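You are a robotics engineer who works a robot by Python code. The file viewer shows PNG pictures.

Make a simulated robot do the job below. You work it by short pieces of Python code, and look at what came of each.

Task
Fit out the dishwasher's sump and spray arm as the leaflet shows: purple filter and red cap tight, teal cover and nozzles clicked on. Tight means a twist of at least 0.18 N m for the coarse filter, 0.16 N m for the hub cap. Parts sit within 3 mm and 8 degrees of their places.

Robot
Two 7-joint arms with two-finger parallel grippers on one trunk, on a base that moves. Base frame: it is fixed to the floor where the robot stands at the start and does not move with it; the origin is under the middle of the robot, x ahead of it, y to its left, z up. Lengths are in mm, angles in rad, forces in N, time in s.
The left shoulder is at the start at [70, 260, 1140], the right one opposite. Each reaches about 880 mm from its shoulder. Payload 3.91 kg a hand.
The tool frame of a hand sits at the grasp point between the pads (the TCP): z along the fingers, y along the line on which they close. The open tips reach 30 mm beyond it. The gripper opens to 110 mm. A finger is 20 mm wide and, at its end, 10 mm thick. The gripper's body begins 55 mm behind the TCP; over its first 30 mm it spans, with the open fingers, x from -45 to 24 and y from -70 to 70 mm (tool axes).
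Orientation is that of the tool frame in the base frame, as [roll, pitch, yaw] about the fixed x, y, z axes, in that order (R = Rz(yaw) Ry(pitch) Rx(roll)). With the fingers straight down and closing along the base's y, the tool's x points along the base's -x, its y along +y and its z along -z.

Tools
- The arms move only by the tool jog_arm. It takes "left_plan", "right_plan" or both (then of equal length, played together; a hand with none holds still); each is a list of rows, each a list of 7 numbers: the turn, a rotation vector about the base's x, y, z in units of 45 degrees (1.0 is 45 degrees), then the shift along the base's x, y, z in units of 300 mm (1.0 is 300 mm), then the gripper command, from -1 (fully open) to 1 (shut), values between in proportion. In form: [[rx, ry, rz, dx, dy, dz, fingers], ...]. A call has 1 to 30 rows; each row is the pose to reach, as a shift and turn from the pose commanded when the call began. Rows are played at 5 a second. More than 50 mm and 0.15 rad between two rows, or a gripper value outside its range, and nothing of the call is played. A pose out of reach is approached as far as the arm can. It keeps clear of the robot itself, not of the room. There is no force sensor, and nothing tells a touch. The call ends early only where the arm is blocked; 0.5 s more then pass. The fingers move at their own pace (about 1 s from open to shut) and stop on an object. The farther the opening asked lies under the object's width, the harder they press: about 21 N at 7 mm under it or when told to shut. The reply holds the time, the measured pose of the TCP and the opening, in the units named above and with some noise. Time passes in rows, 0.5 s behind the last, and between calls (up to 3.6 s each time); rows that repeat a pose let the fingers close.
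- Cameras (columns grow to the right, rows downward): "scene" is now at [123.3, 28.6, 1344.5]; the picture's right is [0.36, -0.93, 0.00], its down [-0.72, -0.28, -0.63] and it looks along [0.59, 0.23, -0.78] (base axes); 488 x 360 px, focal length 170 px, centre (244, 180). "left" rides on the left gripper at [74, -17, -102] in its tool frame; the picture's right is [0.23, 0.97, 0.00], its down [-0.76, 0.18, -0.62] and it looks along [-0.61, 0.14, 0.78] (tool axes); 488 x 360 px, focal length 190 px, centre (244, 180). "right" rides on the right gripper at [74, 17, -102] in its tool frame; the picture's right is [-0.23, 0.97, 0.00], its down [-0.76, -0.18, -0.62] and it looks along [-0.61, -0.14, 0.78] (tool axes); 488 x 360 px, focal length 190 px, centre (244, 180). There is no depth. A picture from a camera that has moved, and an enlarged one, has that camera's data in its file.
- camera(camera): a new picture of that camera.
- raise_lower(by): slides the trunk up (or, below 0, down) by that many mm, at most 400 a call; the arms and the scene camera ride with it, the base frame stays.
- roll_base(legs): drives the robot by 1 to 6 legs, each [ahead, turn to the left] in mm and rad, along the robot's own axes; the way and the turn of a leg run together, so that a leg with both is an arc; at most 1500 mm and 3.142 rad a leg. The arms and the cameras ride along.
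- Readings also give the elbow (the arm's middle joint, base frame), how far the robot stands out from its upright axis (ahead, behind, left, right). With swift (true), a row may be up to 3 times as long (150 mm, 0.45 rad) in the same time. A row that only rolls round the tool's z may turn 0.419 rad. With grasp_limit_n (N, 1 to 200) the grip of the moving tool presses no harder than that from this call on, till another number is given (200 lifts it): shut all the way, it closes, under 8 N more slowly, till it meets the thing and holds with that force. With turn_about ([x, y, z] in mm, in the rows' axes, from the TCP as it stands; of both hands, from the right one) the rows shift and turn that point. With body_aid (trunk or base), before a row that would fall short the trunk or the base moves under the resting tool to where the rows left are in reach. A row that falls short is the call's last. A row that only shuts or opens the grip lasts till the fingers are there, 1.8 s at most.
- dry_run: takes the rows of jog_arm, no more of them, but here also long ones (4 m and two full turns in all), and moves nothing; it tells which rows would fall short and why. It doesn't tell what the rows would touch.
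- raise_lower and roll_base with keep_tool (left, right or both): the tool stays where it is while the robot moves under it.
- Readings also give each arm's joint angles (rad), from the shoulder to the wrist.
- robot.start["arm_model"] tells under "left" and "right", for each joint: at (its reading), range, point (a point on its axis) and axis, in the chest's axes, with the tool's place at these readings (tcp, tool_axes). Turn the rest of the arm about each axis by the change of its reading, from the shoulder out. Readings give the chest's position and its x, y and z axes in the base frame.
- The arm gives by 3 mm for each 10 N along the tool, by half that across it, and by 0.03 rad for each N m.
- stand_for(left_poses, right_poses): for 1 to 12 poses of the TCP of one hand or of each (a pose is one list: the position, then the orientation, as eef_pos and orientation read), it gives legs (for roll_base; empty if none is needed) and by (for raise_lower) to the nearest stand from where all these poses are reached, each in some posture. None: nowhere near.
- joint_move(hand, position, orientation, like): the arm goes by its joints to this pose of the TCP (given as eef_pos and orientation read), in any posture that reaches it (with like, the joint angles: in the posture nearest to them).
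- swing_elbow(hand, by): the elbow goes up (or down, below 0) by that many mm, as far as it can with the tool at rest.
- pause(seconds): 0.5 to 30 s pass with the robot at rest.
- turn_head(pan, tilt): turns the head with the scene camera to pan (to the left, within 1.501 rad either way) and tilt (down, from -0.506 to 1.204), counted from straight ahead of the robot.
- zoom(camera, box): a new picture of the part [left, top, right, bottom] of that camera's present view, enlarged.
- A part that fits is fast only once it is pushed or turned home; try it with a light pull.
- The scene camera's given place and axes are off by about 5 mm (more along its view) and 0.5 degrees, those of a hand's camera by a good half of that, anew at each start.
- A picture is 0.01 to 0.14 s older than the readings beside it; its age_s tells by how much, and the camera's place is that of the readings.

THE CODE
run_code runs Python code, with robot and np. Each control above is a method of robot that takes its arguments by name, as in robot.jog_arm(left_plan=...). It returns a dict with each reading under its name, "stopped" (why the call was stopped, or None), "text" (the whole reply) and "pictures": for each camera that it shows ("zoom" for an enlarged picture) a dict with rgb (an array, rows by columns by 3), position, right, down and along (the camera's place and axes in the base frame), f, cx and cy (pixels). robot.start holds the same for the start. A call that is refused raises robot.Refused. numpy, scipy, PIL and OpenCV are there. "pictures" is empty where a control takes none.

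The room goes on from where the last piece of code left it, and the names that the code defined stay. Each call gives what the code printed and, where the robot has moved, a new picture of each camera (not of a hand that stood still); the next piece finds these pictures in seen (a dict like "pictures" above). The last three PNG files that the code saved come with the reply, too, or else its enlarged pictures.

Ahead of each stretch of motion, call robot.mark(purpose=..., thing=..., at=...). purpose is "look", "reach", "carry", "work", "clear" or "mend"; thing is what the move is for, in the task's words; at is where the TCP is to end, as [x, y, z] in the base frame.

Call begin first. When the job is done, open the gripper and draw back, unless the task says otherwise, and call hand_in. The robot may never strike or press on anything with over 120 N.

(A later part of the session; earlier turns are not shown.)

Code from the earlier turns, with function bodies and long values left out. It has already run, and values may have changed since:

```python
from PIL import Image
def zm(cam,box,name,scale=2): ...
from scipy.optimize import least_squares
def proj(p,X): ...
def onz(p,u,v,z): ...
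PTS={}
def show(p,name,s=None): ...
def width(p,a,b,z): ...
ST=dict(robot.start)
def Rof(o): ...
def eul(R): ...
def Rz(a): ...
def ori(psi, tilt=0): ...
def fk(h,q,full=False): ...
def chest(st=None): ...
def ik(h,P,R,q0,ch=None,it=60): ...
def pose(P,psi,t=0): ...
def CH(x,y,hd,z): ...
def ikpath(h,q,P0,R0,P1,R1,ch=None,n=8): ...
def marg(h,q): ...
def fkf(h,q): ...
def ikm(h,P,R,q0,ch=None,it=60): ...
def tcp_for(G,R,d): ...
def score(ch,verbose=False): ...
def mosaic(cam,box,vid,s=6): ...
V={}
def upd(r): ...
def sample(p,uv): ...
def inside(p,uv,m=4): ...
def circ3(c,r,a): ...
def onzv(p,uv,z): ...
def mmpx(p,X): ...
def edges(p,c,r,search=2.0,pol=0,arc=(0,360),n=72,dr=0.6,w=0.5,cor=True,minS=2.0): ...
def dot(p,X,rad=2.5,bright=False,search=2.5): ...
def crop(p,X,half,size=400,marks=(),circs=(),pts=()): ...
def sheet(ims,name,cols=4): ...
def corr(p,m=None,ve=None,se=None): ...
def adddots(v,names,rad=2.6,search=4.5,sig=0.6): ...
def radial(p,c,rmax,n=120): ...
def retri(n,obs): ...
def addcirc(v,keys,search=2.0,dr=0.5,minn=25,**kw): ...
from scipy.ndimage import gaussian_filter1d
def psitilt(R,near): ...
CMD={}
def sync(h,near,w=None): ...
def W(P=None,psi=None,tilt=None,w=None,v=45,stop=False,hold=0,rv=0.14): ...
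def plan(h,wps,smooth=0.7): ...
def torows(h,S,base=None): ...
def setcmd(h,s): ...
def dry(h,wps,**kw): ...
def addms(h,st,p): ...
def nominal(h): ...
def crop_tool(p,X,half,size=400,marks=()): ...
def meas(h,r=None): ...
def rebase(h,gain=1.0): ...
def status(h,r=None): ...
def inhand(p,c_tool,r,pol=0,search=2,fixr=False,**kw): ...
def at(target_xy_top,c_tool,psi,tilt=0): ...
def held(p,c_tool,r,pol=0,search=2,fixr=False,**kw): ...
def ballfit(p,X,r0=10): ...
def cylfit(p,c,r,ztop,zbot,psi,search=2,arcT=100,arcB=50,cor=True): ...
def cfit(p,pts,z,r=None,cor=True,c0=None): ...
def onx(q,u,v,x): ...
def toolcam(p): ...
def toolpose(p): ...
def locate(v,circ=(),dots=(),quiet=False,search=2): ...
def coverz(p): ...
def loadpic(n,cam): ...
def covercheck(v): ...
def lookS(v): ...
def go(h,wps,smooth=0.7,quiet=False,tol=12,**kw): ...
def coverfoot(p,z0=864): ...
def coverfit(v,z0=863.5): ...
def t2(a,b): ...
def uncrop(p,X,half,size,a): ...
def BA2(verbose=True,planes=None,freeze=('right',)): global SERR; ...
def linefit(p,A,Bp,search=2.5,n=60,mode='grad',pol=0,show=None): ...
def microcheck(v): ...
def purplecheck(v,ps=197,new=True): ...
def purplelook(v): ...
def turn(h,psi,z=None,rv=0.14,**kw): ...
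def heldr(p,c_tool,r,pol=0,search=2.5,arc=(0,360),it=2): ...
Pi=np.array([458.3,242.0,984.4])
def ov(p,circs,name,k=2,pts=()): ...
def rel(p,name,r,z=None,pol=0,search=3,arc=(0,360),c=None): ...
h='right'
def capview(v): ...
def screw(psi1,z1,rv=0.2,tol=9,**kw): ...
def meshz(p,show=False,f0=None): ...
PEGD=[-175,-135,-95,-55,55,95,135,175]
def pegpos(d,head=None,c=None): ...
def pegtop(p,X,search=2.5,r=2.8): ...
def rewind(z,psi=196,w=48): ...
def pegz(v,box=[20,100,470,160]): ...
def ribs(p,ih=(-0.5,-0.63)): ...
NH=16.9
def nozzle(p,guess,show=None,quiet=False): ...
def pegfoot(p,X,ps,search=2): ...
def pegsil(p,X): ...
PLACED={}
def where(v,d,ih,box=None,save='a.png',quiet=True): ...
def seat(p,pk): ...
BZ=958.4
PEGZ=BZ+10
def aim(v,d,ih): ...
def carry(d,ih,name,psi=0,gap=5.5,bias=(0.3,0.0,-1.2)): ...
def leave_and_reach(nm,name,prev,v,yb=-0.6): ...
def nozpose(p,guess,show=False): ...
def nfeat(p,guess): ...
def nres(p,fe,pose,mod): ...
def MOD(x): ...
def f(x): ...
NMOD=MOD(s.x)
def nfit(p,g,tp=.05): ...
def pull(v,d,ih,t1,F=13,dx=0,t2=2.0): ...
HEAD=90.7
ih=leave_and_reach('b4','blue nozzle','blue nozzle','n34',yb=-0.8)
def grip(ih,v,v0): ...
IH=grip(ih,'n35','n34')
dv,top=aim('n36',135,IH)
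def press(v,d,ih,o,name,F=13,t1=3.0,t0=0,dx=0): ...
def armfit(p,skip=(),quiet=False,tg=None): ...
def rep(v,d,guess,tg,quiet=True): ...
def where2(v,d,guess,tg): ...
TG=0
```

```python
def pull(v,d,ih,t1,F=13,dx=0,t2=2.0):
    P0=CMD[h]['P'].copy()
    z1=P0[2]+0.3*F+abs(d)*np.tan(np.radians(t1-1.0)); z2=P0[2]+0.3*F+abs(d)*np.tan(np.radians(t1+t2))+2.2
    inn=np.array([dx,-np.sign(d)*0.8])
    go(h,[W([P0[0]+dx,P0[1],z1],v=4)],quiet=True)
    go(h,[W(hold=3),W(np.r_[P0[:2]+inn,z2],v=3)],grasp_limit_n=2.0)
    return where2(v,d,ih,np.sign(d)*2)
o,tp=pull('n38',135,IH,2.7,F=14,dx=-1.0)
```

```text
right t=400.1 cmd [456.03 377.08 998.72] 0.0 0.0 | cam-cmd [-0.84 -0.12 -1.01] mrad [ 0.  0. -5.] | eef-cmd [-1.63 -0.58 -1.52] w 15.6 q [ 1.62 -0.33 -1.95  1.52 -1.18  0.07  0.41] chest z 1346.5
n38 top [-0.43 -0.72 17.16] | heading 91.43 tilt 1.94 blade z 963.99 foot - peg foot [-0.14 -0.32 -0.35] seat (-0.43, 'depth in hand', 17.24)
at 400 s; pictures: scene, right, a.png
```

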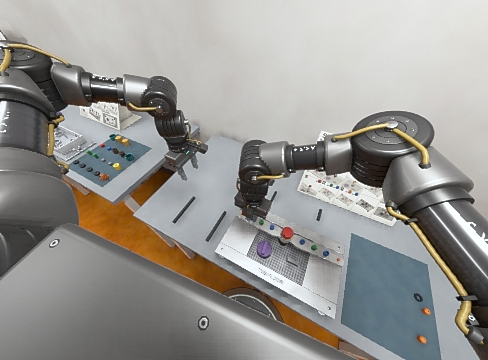

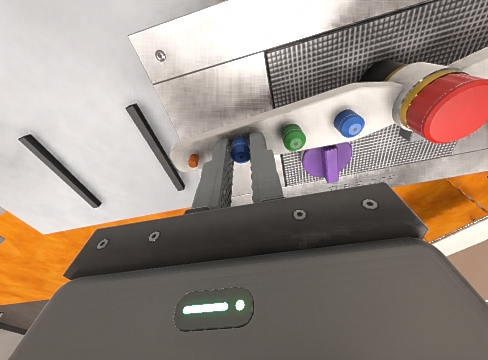

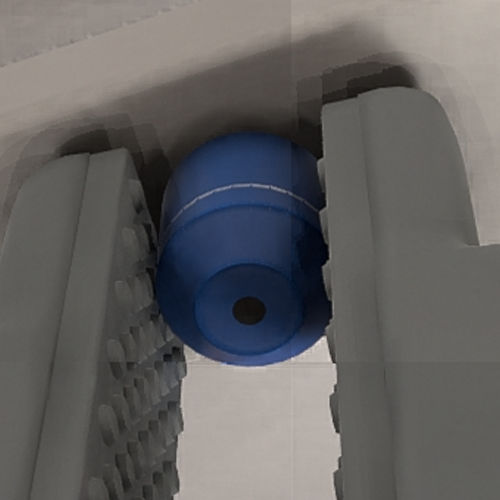

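```python
PLACED[135]=np.zeros(2); HEAD=91.4
ih=leave_and_reach('o2','orange nozzle','blue nozzle','n39',yb=-0.6)
```

```text
22 rows: every row is in reach
right t=406.5 cmd [ 482.64 -246.67  872.2 ] 0.0 0.0 | cam-cmd [0.93 1.52 1.61] mrad [ 1.  3. -3.] | eef-cmd [0.06 1.37 0.6 ] w 31.6 q [ 1.38  1.25 -2.15  1.79 -0.83 -0.21 -0.96] chest z 1344.0
nozzle in hand [ 1.01  0.82 16.04]
at 407 s; pictures: scene, right, a.png, b.png
```

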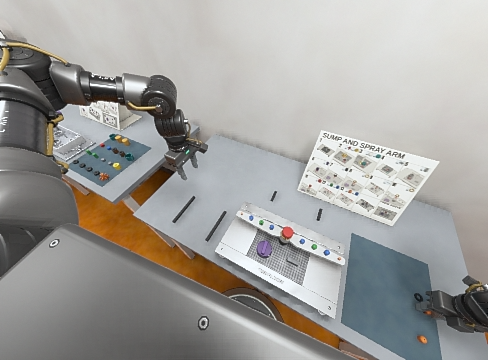

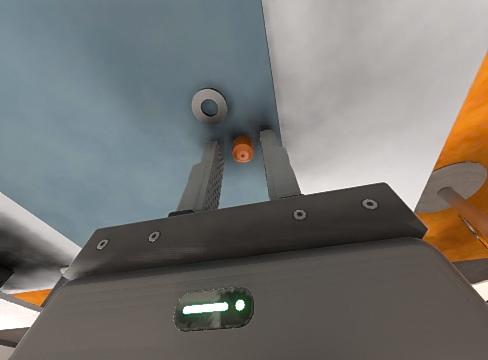

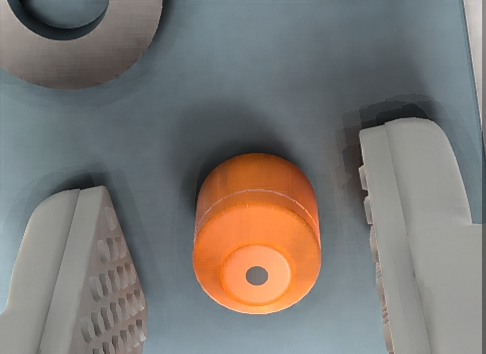

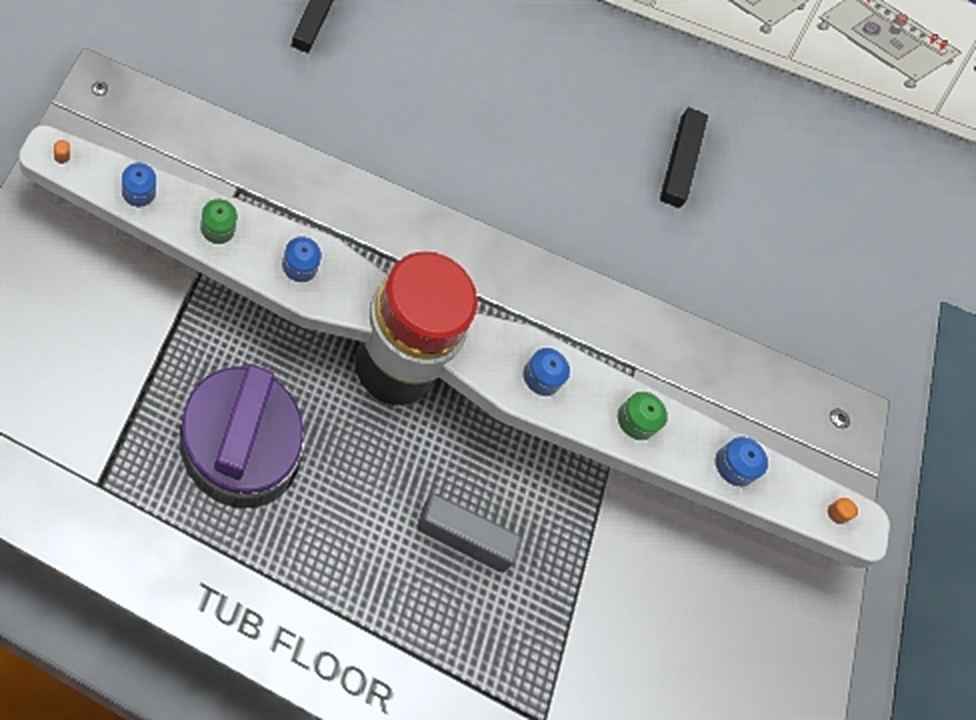

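```python
TG=0
IH=grip(ih,'n40','n39')
carry(-175,IH,'orange nozzle',bias=(0.0,0.6,-0.8))
dv,top=aim('n41',-175,IH)
```

```text
before [ 0.71  0.76 16.48] 16.259496076060444
right t=407.7 cmd [ 482.64 -247.87  872.2 ] 0.0 0.0 | cam-cmd [-1.47  1.46  0.97] mrad [ 1.  5. -3.] | eef-cmd [-1.14  1.77  2.  ] w 15.5 q [ 1.38  1.25 -2.15  1.79 -0.83 -0.21 -0.96] chest z 1343.9
fit [ 0.99 -0.66 16.28] [ 1.06 -0.66 33.18] [ 0.23 -0.02] 0.022 by readings 16.383482315122592
nozzle top [ 0.99 -0.68 16.33] foot [ 1.02 -0.69 33.23] err 0.022 40
16 rows: every row is in reach
right t=411.2 cmd [ 461.58   66.97 1006.33] 0.0 0.0 | cam-cmd [0.49 1.67 2.23] mrad [ 0. -1. -4.] | eef-cmd [-0.78  1.63  0.37] w 15.5 q [ 1.64  0.5  -1.99  2.32 -1.24 -0.22  0.33] chest z 1340.7
nozzle top [ 0.97 -0.68 16.33] foot [ 0.97 -0.65 33.23] err 0.024 40
   noz -135 [461.46 108.79 975.3 ]
   noz -95 [460.36 149.19 975.3 ]
   noz -55 [459.62 189.56 975.3 ]
   noz 55 [457.18 300.7  975.3 ]
arm [-135.  -95.  -55.   55.] [459.1  243.28  91.24   1.29   0.07] cost 3.0
tilt 0.04 peg by neighbours [462.88  68.32 959.56] own foot [463.    68.53 959.56] 0.035 27 nozzle foot [463.09  69.3  975.33] to go [ -0.21  -0.98 -15.76] [ -0.09  -0.77 -15.76]
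at 411 s; pictures: scene, right, a.png
```

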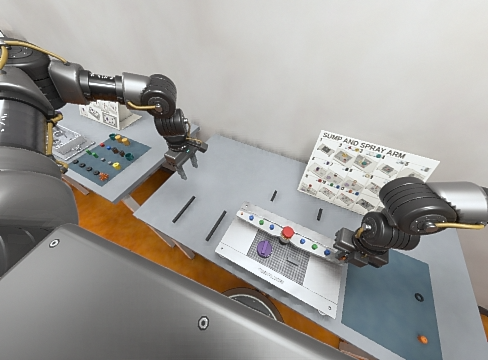

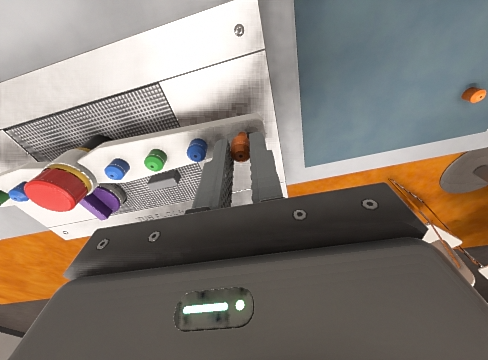

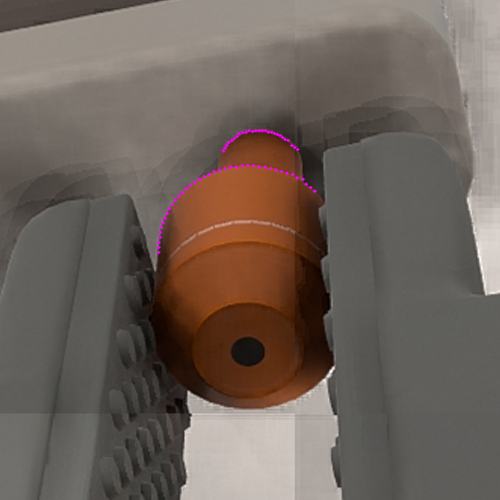

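```python
def press(v,d,ih,o,name,F=13,t1=3.0,t0=0,dx=0):
    P0=CMD[h]['P'].copy(); dz=o[2]+abs(d)*np.tan(np.radians(t1-t0))+0.3*F
    xy=P0[:2]-o[:2]; out=np.array([dx,np.sign(d)*0.3])
    wps=[W([xy[0],xy[1],P0[2]-max(o[2]-12,0.3)],v=1.5),W(np.r_[xy+out,P0[2]-dz],v=3.2,hold=1)]
    assert dry(h,wps)
    robot.mark(purpose='work',thing=name,at=[xy[0],xy[1],P0[2]-dz+0.3*F])
    go(h,wps,smooth=0.5,tol=11)
    return where2(v,d,ih,-np.sign(d)*t1)
o,tp=press('n42',-175,IH,-dv,'orange nozzle',F=12)
```

```text
13 rows: every row is in reach
right t=414.1 cmd [461.43  65.8  977.8 ] 0.0 0.0 | cam-cmd [ 1.02 -0.39  5.81] mrad [-1. -3. -4.] | eef-cmd [ 1.47 -1.1   5.9 ] w 15.3 q [ 1.58  0.5  -2.01  2.28 -1.23 -0.27  0.28] chest z 1340.9
Traceback (most recent call last):
  File "code189", line 28, in where2
    V[v]=mosaic('right',[5,45,483,215],v); p=V[v]; P,R=toolpose(p); o,tp=rep(v,d,guess,tg)
                                                                         ~~~^^^^^^^^^^^^^^
  File "code189", line 25, in rep
    p=V[v]; P,R=toolpose(p); tp,ft,tl,e,fe=nfit(p,guess); fn,x=armfit(p,skip=(d,),quiet=quiet,tg=tg); pk=fn(d)
                                           ~~~~^^^^^^^^^
  File "code180", line 30, in nfit
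    fe,c=nfeat(p,g); s=least_squares(lambda x:np.r_[nres(p,fe,x,NMOD)/.04,x[3:]/tp],np.r_[c,0,0],loss='cauchy',f_scale=1.5); x=s.x
         ~~~~~^^^^^
  File "code180", line 5, in nfeat
    c=onz(q,uv[0],uv[1],c[2]); a0=ps+13
            ~~^^^
TypeError: 'NoneType' object is not subscriptable
at 414 s; pictures: scene, right, 2100_zoom.png, 2101_zoom.png, 2102_zoom.png
```

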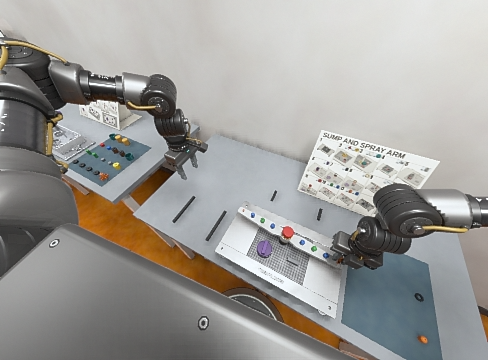

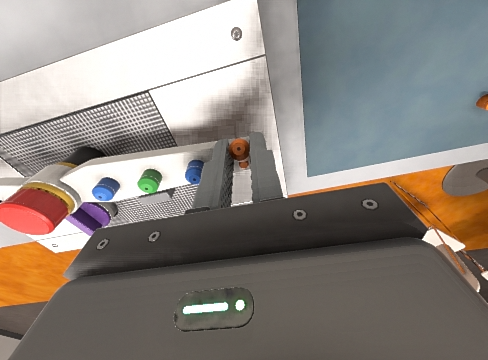

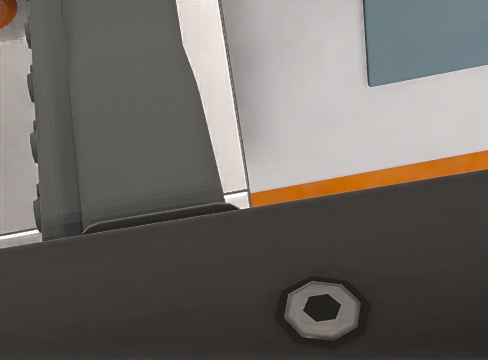

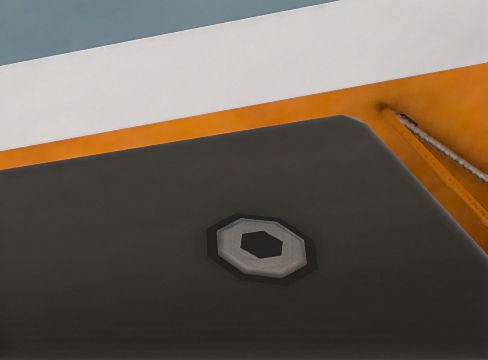

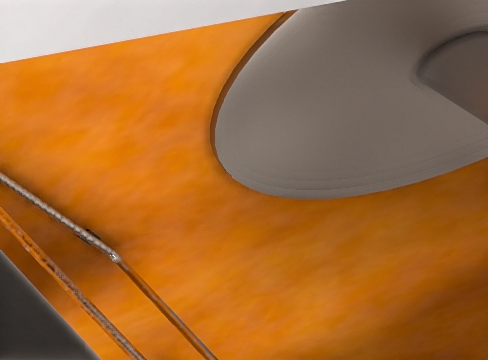

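```python
p=V['n42']; P,R=toolpose(p)
sheet([crop(p,P+R@np.array([-3,0,26]),32,900)],'a.png',1)
zm('scene',[310,232,360,269],'b.png',2)
zm('scene',[235,195,355,285],'c.png',2)
```

```text
at 414 s; pictures: a.png, b.png, c.png
```

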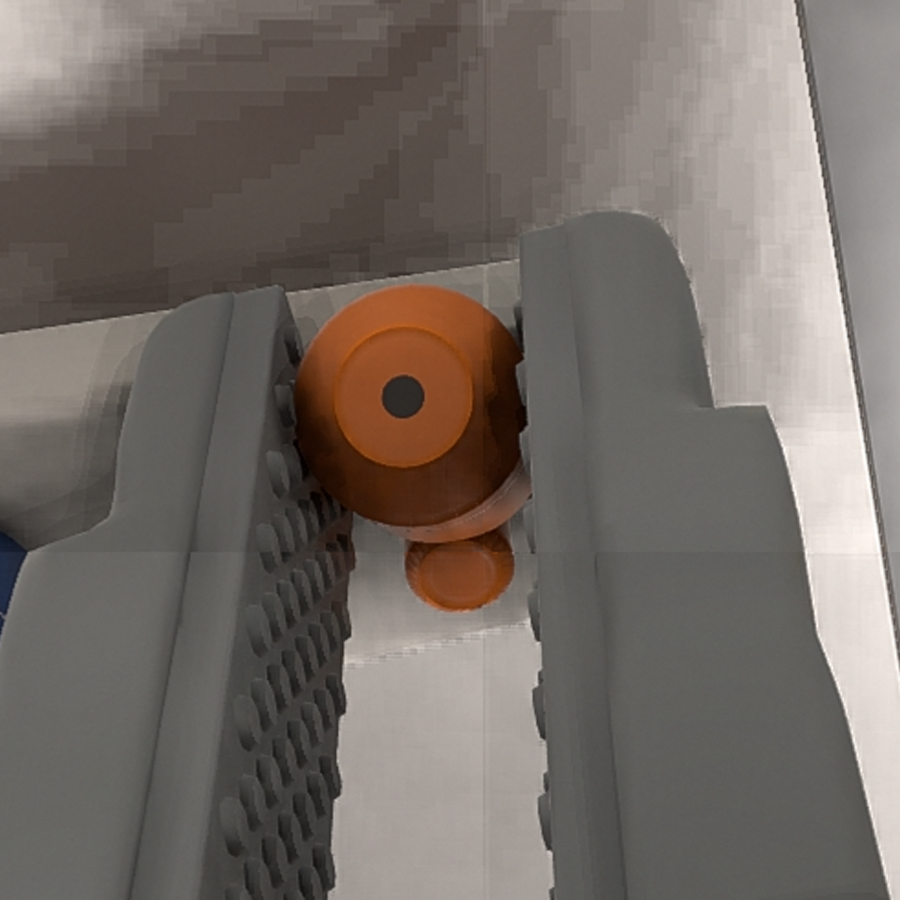

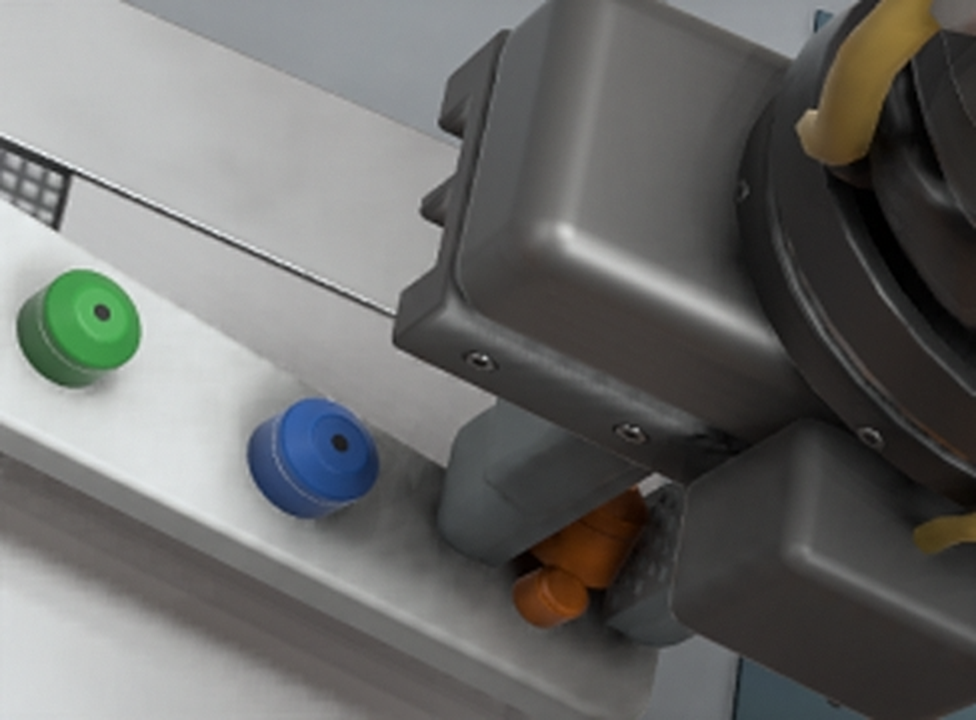

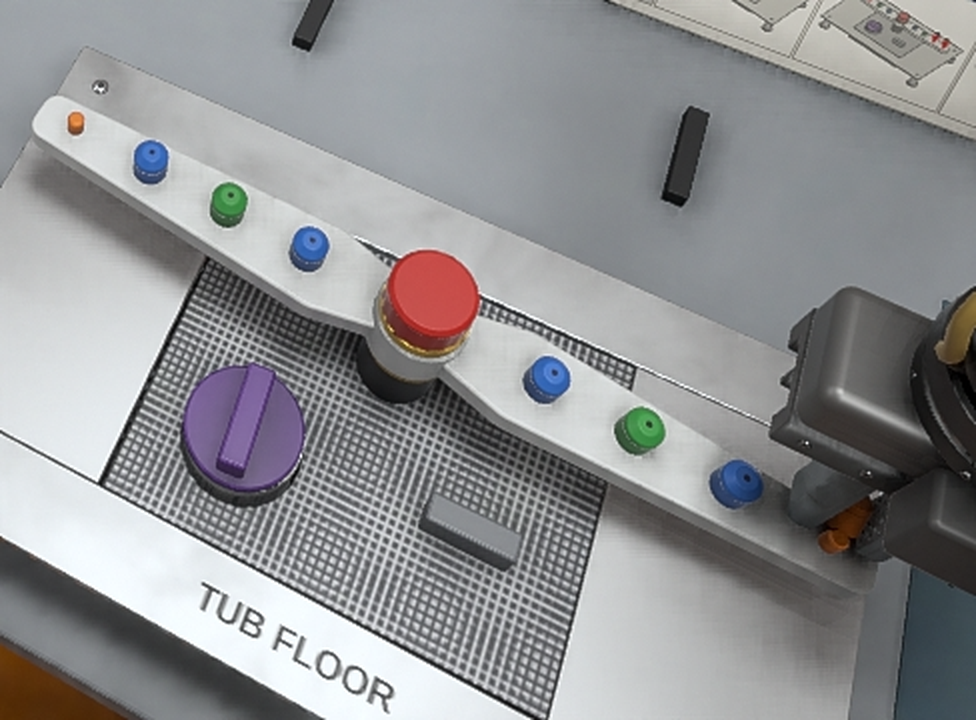

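```python
P0=CMD[h]['P'].copy()
robot.mark(purpose='mend',thing='orange nozzle',at=[P0[0]+2,P0[1],1020])
go(h,[W(P0+[0,0,16],v=5),W([P0[0]+2,P0[1],1020],v=12)])
V['n43']=mosaic('right',[5,45,483,215],'n43'); p=V['n43']; P,R=toolpose(p)
sheet([crop(p,P+R@np.array([0,0,24]),18,900)],'a.png',1)
V['s12']=mosaic('scene',[300,215,381,274],'s12'); Image.fromarray(V['s12']['rgb']).resize((972,708),Image.BICUBIC).save('b.png')
```

```text
right t=416.2 cmd [ 463.43   65.8  1020.  ] 0.0 0.0 | cam-cmd [-1.35  1.02  0.68] mrad [ 2. -0. -5.] | eef-cmd [-0.13  0.2   2.4 ] w 15.5 q [ 1.68  0.5  -1.98  2.35 -1.24 -0.17  0.35] chest z 1338.5
at 416 s; pictures: scene, right, a.png, b.png
```

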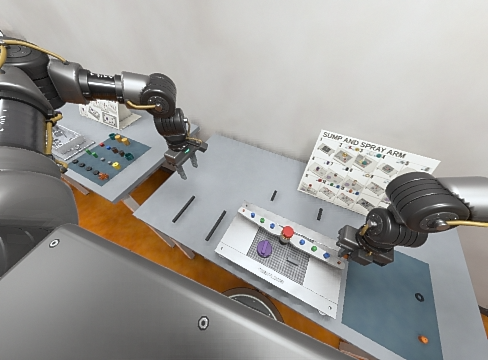

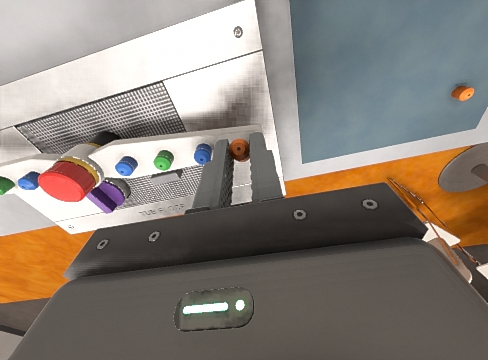

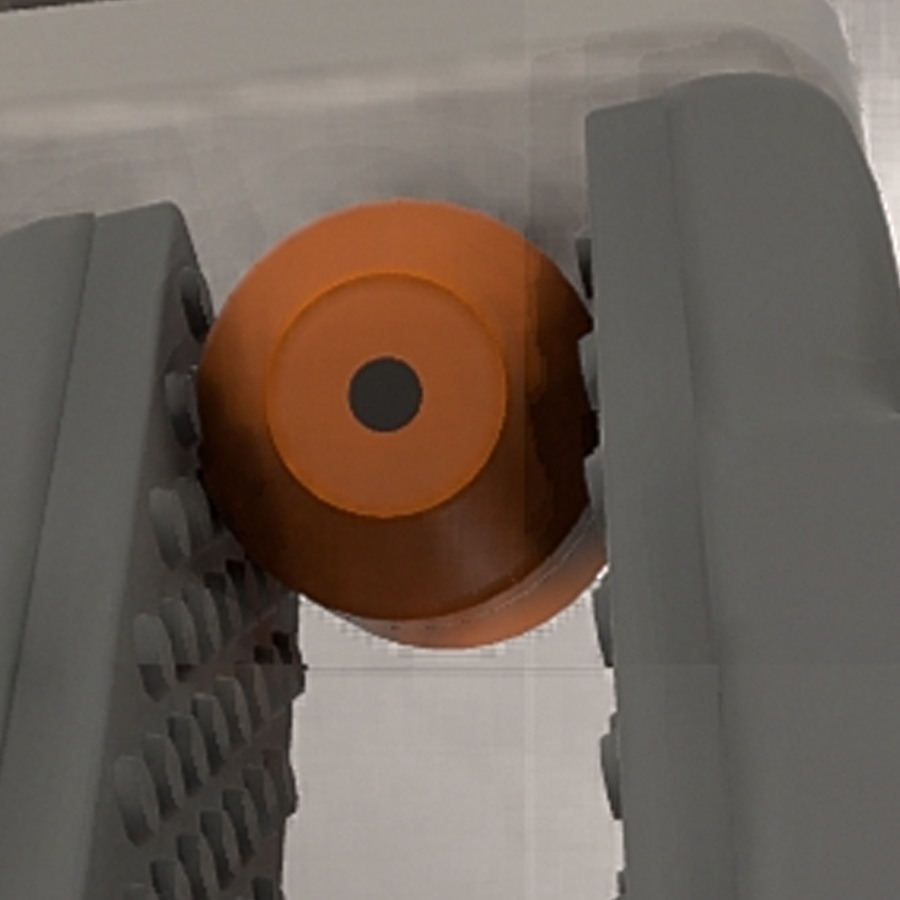

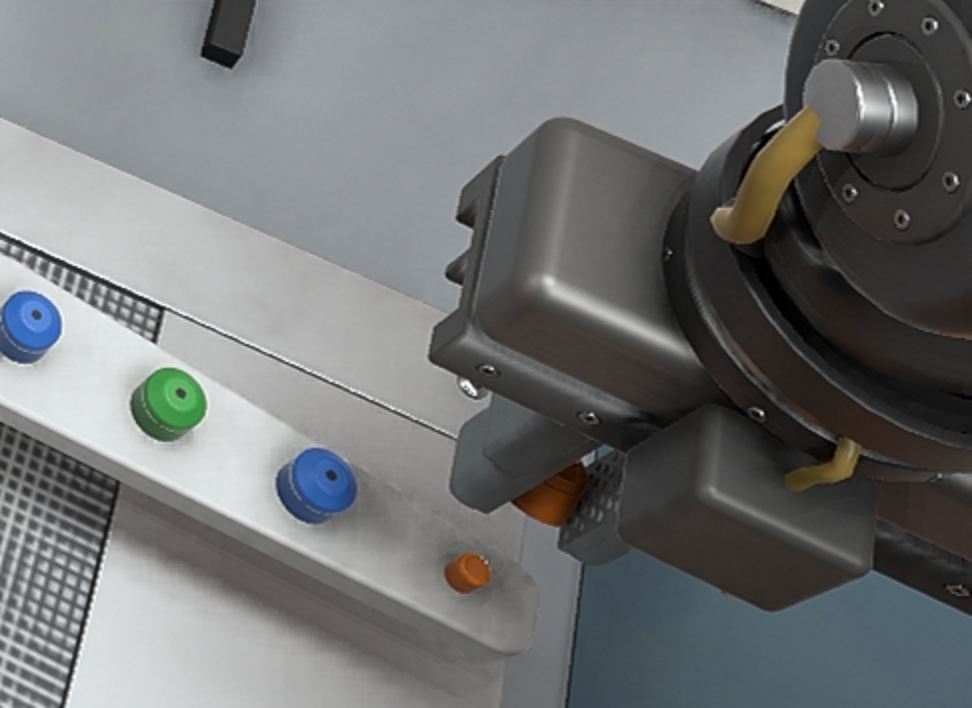

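```python
def axis(th,ty): 
    a=np.array([np.sin(th),ty,np.cos(th)]); return a/np.linalg.norm(a)
def circT(c,ax,r,a):
    e2=np.cross(ax,[1,0,0]); e2/=np.linalg.norm(e2); e1=np.cross(e2,ax); return c+np.outer(np.cos(a),e1)*np.reshape(r,(-1,1))+np.outer(np.sin(a),e2)*np.reshape(r,(-1,1))
def edgesT(p,c,ax,r,arc,w,n=50):
    tc=toolcam(p); out=[]; t=np.arange(-w,w,.03)
    for a in np.radians(np.linspace(*arc,n)):
        uv=proj(tc,circT(c,ax,r+t,np.full(len(t),a))); I=sample(p,uv); g=np.linalg.norm(np.gradient(gaussian_filter1d(I,2,axis=0),axis=0),axis=1); i=g.argmax()
        if 1<i<len(t)-2: out.append(uv[i])
    return np.array(out)
def tiltfit(p,x0,arcF=(120,215),it=3):
    x=np.array(x0,float); tc=toolcam(p)
    for w in (.9,.4,.3)[:it]:
        ax=axis(x[3],x[4]); fe={}
        for k,arc in(('D',(0,355)),('S',(-70,55)),('S2',(135,250)),('F',arcF)):
            r,dz=NMOD[k[0]]; fe[k]=edgesT(p,x[:3]+ax*dz,ax,r,arc,min(w,.6) if k!='F' else w)
        def f(x):
            ax=axis(x[3],x[4]); o=[]
            for k,uv in fe.items():
                r,dz=NMOD[k[0]]; d=(uv[:,0]-tc['cx'])[:,None]/tc['f']*tc['right']+(uv[:,1]-tc['cy'])[:,None]/tc['f']*tc['down']+tc['along']
                c=x[:3]+ax*dz; t=((c-tc['position'])@ax)/(d@ax); o.append(np.linalg.norm(tc['position']+d*t[:,None]-c,axis=1)-r)
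            return np.r_[np.concatenate(o)/.04,x[4]/.02]
        s=least_squares(f,x,loss='cauchy',f_scale=1.5); x=s.x
    return x,np.median(np.abs(s.fun))*.04,fe
p=V['n43']; P,R=toolpose(p); tc=toolcam(p)
uv=uncrop(p,P+R@np.array([0,0,24]),18,900,(385,394)); uv=np.ravel(uv); d=(uv[0]-tc['cx'])/tc['f']*tc['right']+(uv[1]-tc['cy'])/tc['f']*tc['down']+tc['along']
t=(-0.7-tc['position'][1])/d[1]; c0=tc['position']+d*t; print(c0)
for zz in(14,17):
    c0=tc['position']+d*(zz-tc['position'][2])/d[2]
    x,e,fe=tiltfit(p,np.r_[c0,np.radians(-42),0]); ax=axis(x[3],x[4]); print(x[:3],np.degrees(x[3:]),e,'foot',x[:3]+ax*NH)
sheet([crop(p,P+R@np.array([0,0,24]),18,900,pts=np.vstack(list(fe.values())))],'a.png',1)
print('along axis: foot',(x[:3]+ax*NH)@ax,'finger corner',np.array([-10,0,30.5])@ax)
fn,xa=armfit(p,skip=(-175,),tg=0) if False else (None,None)
```

```text
[ 7.28 -0.7  16.22]
[ 7.63 -0.57 15.37] [-38.52  -0.68] 0.028807320480096266 foot [-2.9  -0.77 28.6 ]
[ 7.63 -0.57 15.37] [-38.51  -0.67] 0.032245821869580915 foot [-2.89 -0.77 28.59]
along axis: foot 24.183024222710934 finger corner 30.0904081262024
at 416 s; pictures: a.png
```

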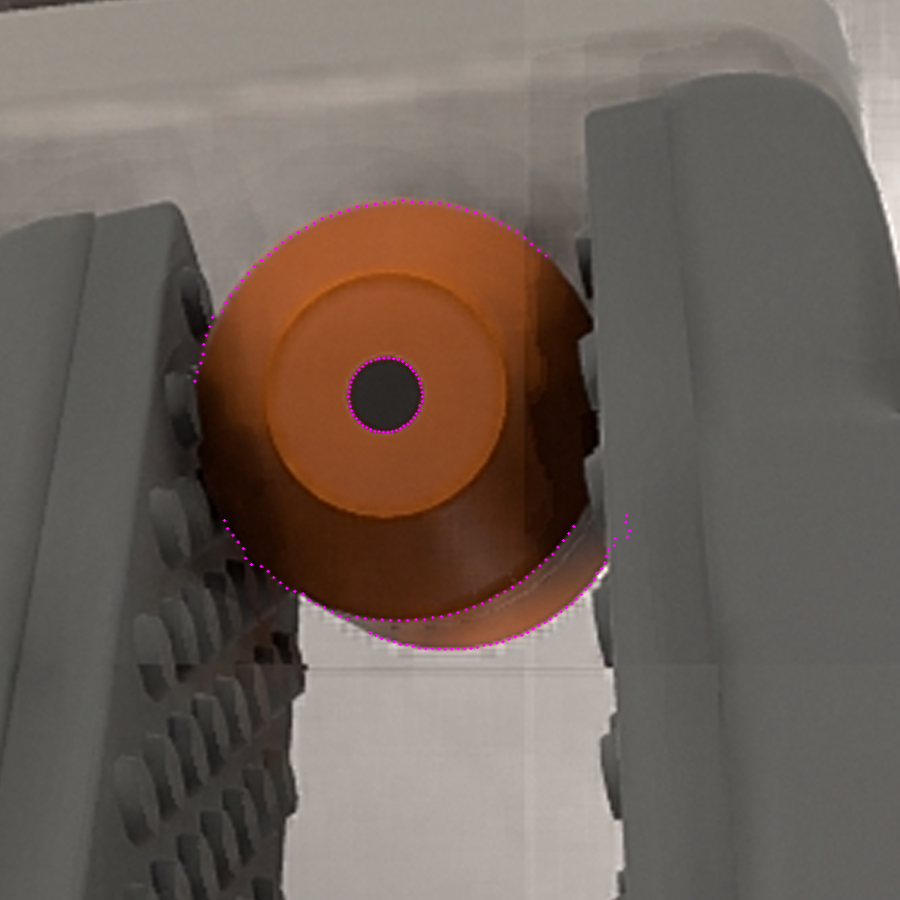

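```python
NT=x[:3].copy(); NA=axis(x[3],x[4])
P0=CMD[h]['P'].copy(); G=np.array([505,-105,872.0])
wps=[W([485,-5,1015],psi=25,tilt=4,v=35),W([G[0],G[1]+10,940],psi=80,tilt=18),W(G+[0,0,22],psi=90,tilt=21,v=25),W(G,v=7)]
assert dry(h,wps)
robot.mark(purpose='mend',thing='orange nozzle',at=list(G))
go(h,wps)
V['n44']=mosaic('right',[200,110,281,169],'n44'); p=V['n44']; P,R=toolpose(p)
x2,e,fe=tiltfit(p,x); ax=axis(x2[3],x2[4]); print(x2[:3],np.degrees(x2[3:]),'rim z',(P+R@circT(x2[:3]+ax*NH,ax,np.full(36,8.),np.linspace(0,6.28,36)).T.T[0] if False else (circT(x2[:3]+ax*NH,ax,np.full(36,8.),np.linspace(0,6.28,36))@R.T+P)[:,2].min()),'corner z',(P+R@[-10,0,30.5])[2])
Image.fromarray(p['rgb']).resize((972,708)).save('a.png')
```

```text
17 rows: every row is in reach
right t=419.9 cmd [ 505. -105.  872.] 90.0 21.0 | cam-cmd [ 2.11 -0.62  2.32] mrad [-3.  2. -7.] | eef-cmd [ 1.6 -0.4  0.3] w 15.5 q [ 1.28  1.13 -2.05  1.83 -0.62 -0.03 -2.42] chest z 1344.1
[ 8.03 -0.46 14.72] [-38.6   -0.71] rim z 844.8804899935226 corner z 842.2551180515345
at 420 s; pictures: scene, right, a.png
```

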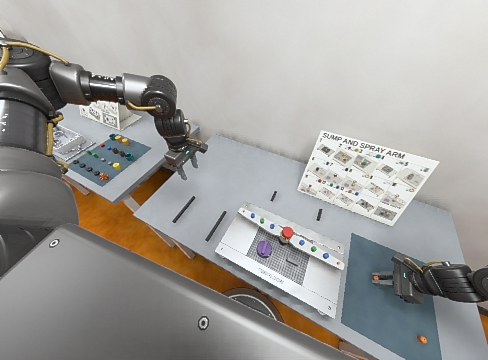

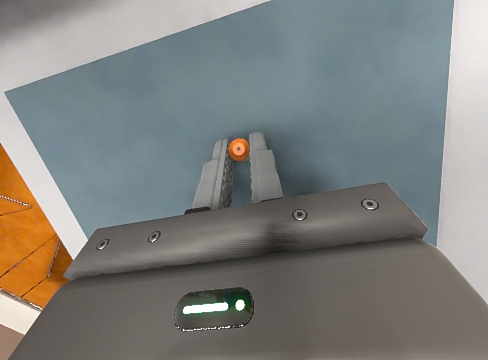

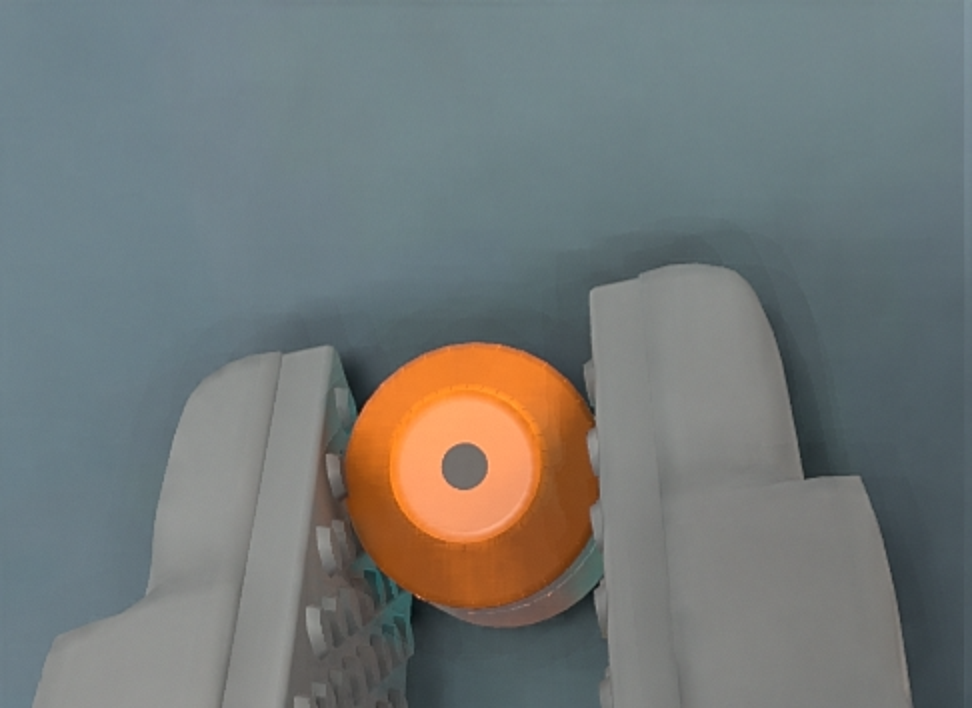

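```python
P0=CMD[h]['P']-[0,0,1.2]
go(h,[W(P0,v=1.5,hold=1),W(w=26,hold=2)],smooth=0)
V['n45']=mosaic('right',[200,110,281,169],'n45'); p=V['n45']; P,R=toolpose(p)
Image.fromarray(p['rgb']).resize((972,708)).save('a.png')
zm('scene',[360,262,400,292],'b.png',1)
```

```text
right t=421.2 cmd [ 505.  -105.   870.8] 90.0 21.0 | cam-cmd [-0.81 -1.47  3.18] mrad [ 2.  4. -8.] | eef-cmd [-1.  -0.7  3.8] w 25.8 q [ 1.27  1.13 -2.05  1.83 -0.62 -0.02 -2.43] chest z 1344.1
at 421 s; pictures: scene, right, a.png, b.png
```

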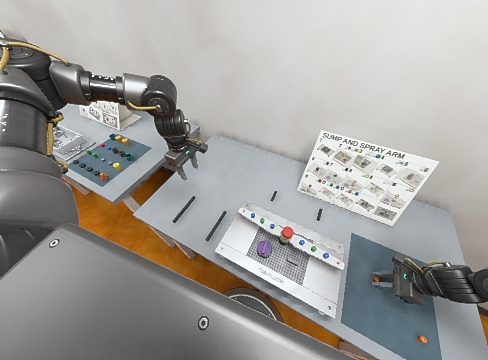

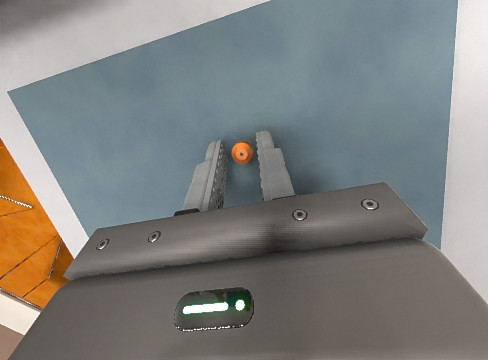

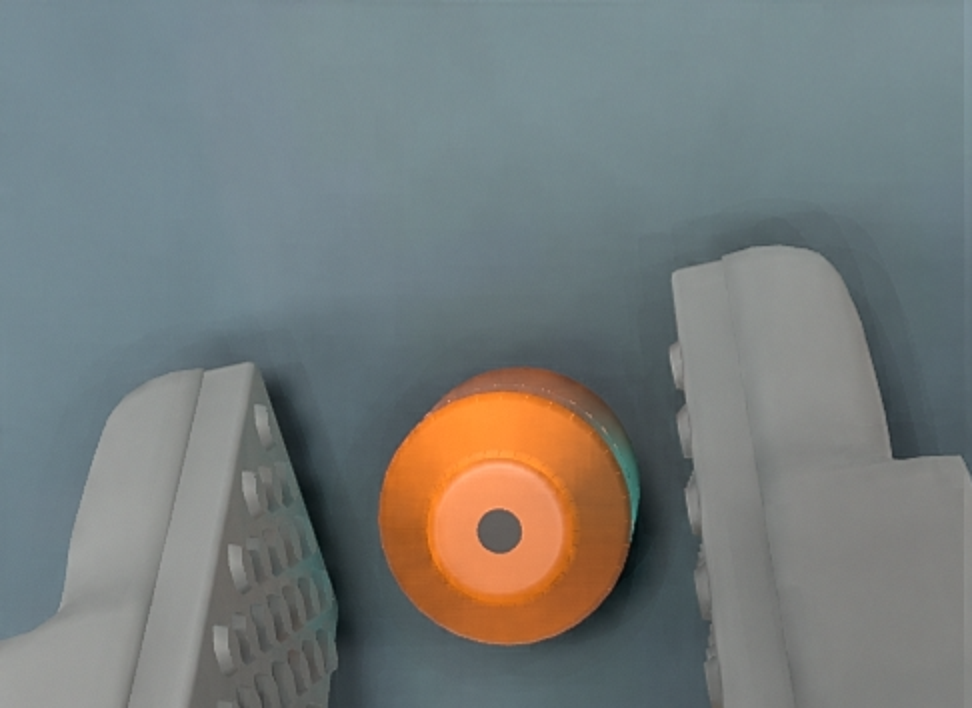

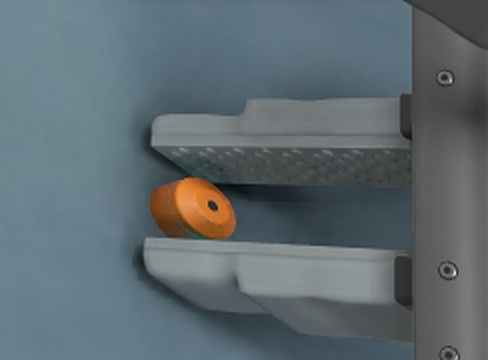

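```python
q=corr(p); g=onz(q,250,265,857.3); uv=dot(p,g,rad=2.2,search=2); N=onz(q,uv[0],uv[1],857.3); print(N,P)
PTS['o2b']=N; P0=CMD[h]['P'].copy(); G=np.array([N[0]+0.3,N[1]+0.5,872.8])
go(h,[W(P0+[0,1,6],tilt=19,v=5,w=30),W((P0+G)/2+[0,0,6],tilt=10),W(G+[0,0,3],tilt=1,v=6),W(G,tilt=0,v=3)],smooth=0.5)
V['n46']=mosaic('right',[200,110,281,169],'n46'); p=V['n46']; P,R=toolpose(p)
z=(P[2]+ST['right_eef_pos'][2])/2
uv=dot(p,N,rad=2.2,search=4); X=onz(corr(p),uv[0],uv[1],P[2]-(z-N[2])); ih=R.T@(X-P); print('nozzle in hand',ih)
def grip(ih,v,v0):
    tp=nfit(V[v0],ih,tp=.003)[0]; z=(tp[2]+ih[2])/2; print('before',tp,z)
    d=np.array([tp[0]+.6*(tp[2]-z),tp[1]+0.65,z-17]); d[np.abs(d)<1.0]=0
    wps=[W(CMD[h]['P']+0.85*CMD[h]['R']@d,v=3,w=26),W(hold=1)] if np.abs(d).max()>0 else []
    go(h,wps+[W(w=0,hold=1)],smooth=0)
    V[v]=mosaic('right',[200,110,281,169],v); p=V[v]
    zr=(toolpose(p)[0][2]+ST['right_eef_pos'][2])/2-857.3
    tp,ft,tl,e,fe=nfit(p,[tp[0]-.85*d[0],-.7,zr]); print('fit',tp,ft,tl,e,'by readings',zr)
    Image.fromarray(p['rgb']).save('a.png')
    assert 13.5<ST['right_gripper_width']<16.5 and abs(tp[2]-zr)<1.8 and tp[2]>14.8 and np.abs(tl).max()<1.5
    return nozzle(p,[tp[0],tp[1],(tp[2]+zr)/2])[0]
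IH=grip(ih,'n47','n46')
# heading of the arm now
p=V['n43']; q=corr(p); out=[]
for hd in np.arange(85,92,.25):
    HEAD=hd; out.append((sum(dot(p,pegpos(d)+[0,0,NH-10],rad=2.2,search=.8) is not None for d in(-135,-95,-55,55)),hd))
print(out); HEAD=87.5; print(armfit(p,skip=(-175,175),tg=0)[1])
```

```text
[504.15 -98.71 857.3 ] [ 504.19 -106.47  873.98]
right t=422.8 cmd [504.45 -98.21 872.8 ] 90.0 0.0 | cam-cmd [-0.51  0.37  0.48] mrad [ 3.  1. -8.] | eef-cmd [-1.15 -0.79  0.3 ] w 29.4 q [ 1.38  0.92 -2.12  1.92 -0.93 -0.34 -2.09] chest z 1342.0
nozzle in hand [-0.03 -0.26 15.89]
before [ 0.13 -0.21 15.63] 15.758089501234004
right t=423.9 cmd [504.45 -98.21 873.86] 90.0 0.0 | cam-cmd [-0.09  0.75  1.36] mrad [ 1.  1. -7.] | eef-cmd [-0.45  0.01 -0.16] w 15.1 q [ 1.38  0.92 -2.12  1.92 -0.93 -0.34 -2.09] chest z 1342.0
fit [-0.34 -0.63 17.03] [-0.46 -0.7  33.93] [-0.42 -0.22] 0.019 by readings 17.160170204600263
nozzle top [-0.39 -0.66 17.1 ] foot [-0.5  -0.72 34.  ] err 0.018 40
[(4, np.float64(85.0)), (4, np.float64(85.25)), (4, np.float64(85.5)), (4, np.float64(85.75)), (4, np.float64(86.0)), (4, np.float64(86.25)), (4, np.float64(86.5)), (4, np.float64(86.75)), (4, np.float64(87.0)), (4, np.float64(87.25)), (4, np.float64(87.5)), (4, np.float64(87.75)), (3, np.float64(88.0)), (2, np.float64(88.25)), (2, np.float64(88.5)), (2, np.float64(88.75)), (2, np.float64(89.0)), (2, np.float64(89.25)), (2, np.float64(89.5)), (1, np.float64(89.75)), (1, np.float64(90.0)), (2, np.float64(90.25)), (1, np.float64(90.5)), (1, np.float64(90.75)), (2, np.float64(91.0)), (2, np.float64(91.25)), (3, np.float64(91.5)), (3, np.float64(91.75))]
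   noz -135 [450.27 108.19 975.3 ]
   noz -95 [452.36 148.08 975.3 ]
   noz -55 [454.82 187.98 975.3 ]
   noz 55 [461.19 298.1  975.3 ]
arm [-135.  -95.  -55.   55.] [457.95 243.14  86.61  -0.07   0.23] cost 1.6
[457.95 243.14  86.61  -0.07   0.23]
at 424 s; pictures: scene, right, a.png
```

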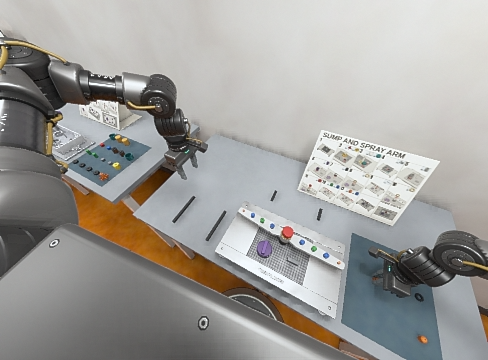

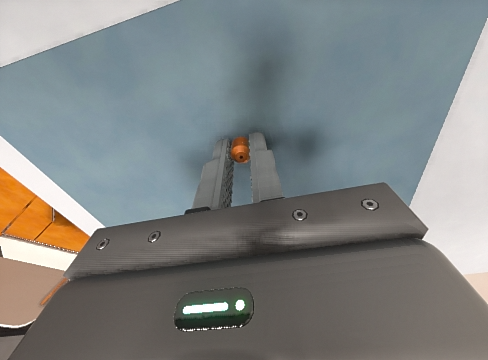

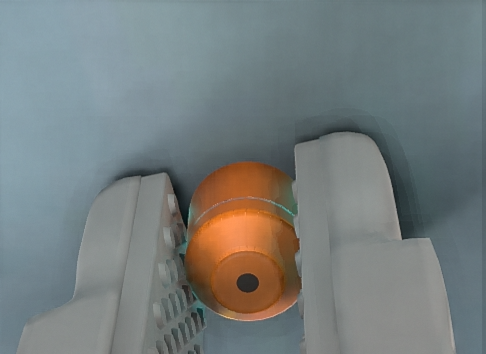

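```python
HEAD=86.6; P0=CMD[h]['P'].copy(); pg=pegpos(-175)
T=at([pg[0],pg[1],PEGZ+6+NH],IH,90)+[-0.3,0.3,-0.8]
wps=[W(P0+[0,0,25],v=16),W([495,-80,970],v=40),W([475,5,1022],v=35),W(T+[0,0,13],v=25),W(T,v=5)]
assert dry(h,wps)
robot.mark(purpose='carry',thing='orange nozzle',at=[T[0],T[1],T[2]-16])
go(h,wps)
def aim2(v,d,ih,box=[180,0,340,169]):
    V[v]=mosaic('right',box,v); p=V[v]; P,R=toolpose(p); q=corr(p)
    top,foot,F=nozzle(p,ih); nf=P+R@foot
    fn,x=armfit(p,skip=(d,),quiet=False,tg=0); pk=fn(d)
    xo,err,e=pegfoot(p,pk,CMD[h]['psi'],search=1.5); own=q['position']+(np.r_[xo[:2],BZ]-q['position'])*(pk[2]-q['position'][2])/(BZ-q['position'][2])
    print('tilt',round(x[4]*.573,2),'peg by neighbours',pk,'own foot',own,err,len(e),'nozzle foot',nf,'to go',pk-nf,own-nf)
    ov(p,[],'a.png',k=1,pts=np.vstack([F,e])); return (pk+own)/2-nf,top
dv,top=aim2('n48',-175,IH)
zm('scene',[310,232,360,269],'b.png',2)
```

```text
14 rows: every row is in reach
right t=427.1 cmd [ 448.28   68.   1007.6 ] 90.0 0.0 | cam-cmd [-0.31 -0.63  1.03] mrad [ 2.  1. -7.] | eef-cmd [ 0.72 -1.8   1.8 ] w 15.1 q [ 1.64  0.49 -2.    2.37 -1.25 -0.23 -1.18] chest z 1340.9
nozzle top [-0.32 -0.67 17.1 ] foot [-0.4  -0.67 34.  ] err 0.025 34
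   noz -135 [449.61 107.4  975.3 ]
   noz -95 [451.83 147.19 975.3 ]
arm [-135.  -95.] [457.24 242.12  86.73  -0.     0.37] cost 0.4
tilt 0.21 peg by neighbours [447.25  67.4  957.76] own foot [447.21  67.47 957.76] 0.035 30 nozzle foot [447.25  67.04 974.63] to go [ -0.     0.37 -16.87] [ -0.04   0.43 -16.87]
at 427 s; pictures: scene, right, a.png, b.png
```

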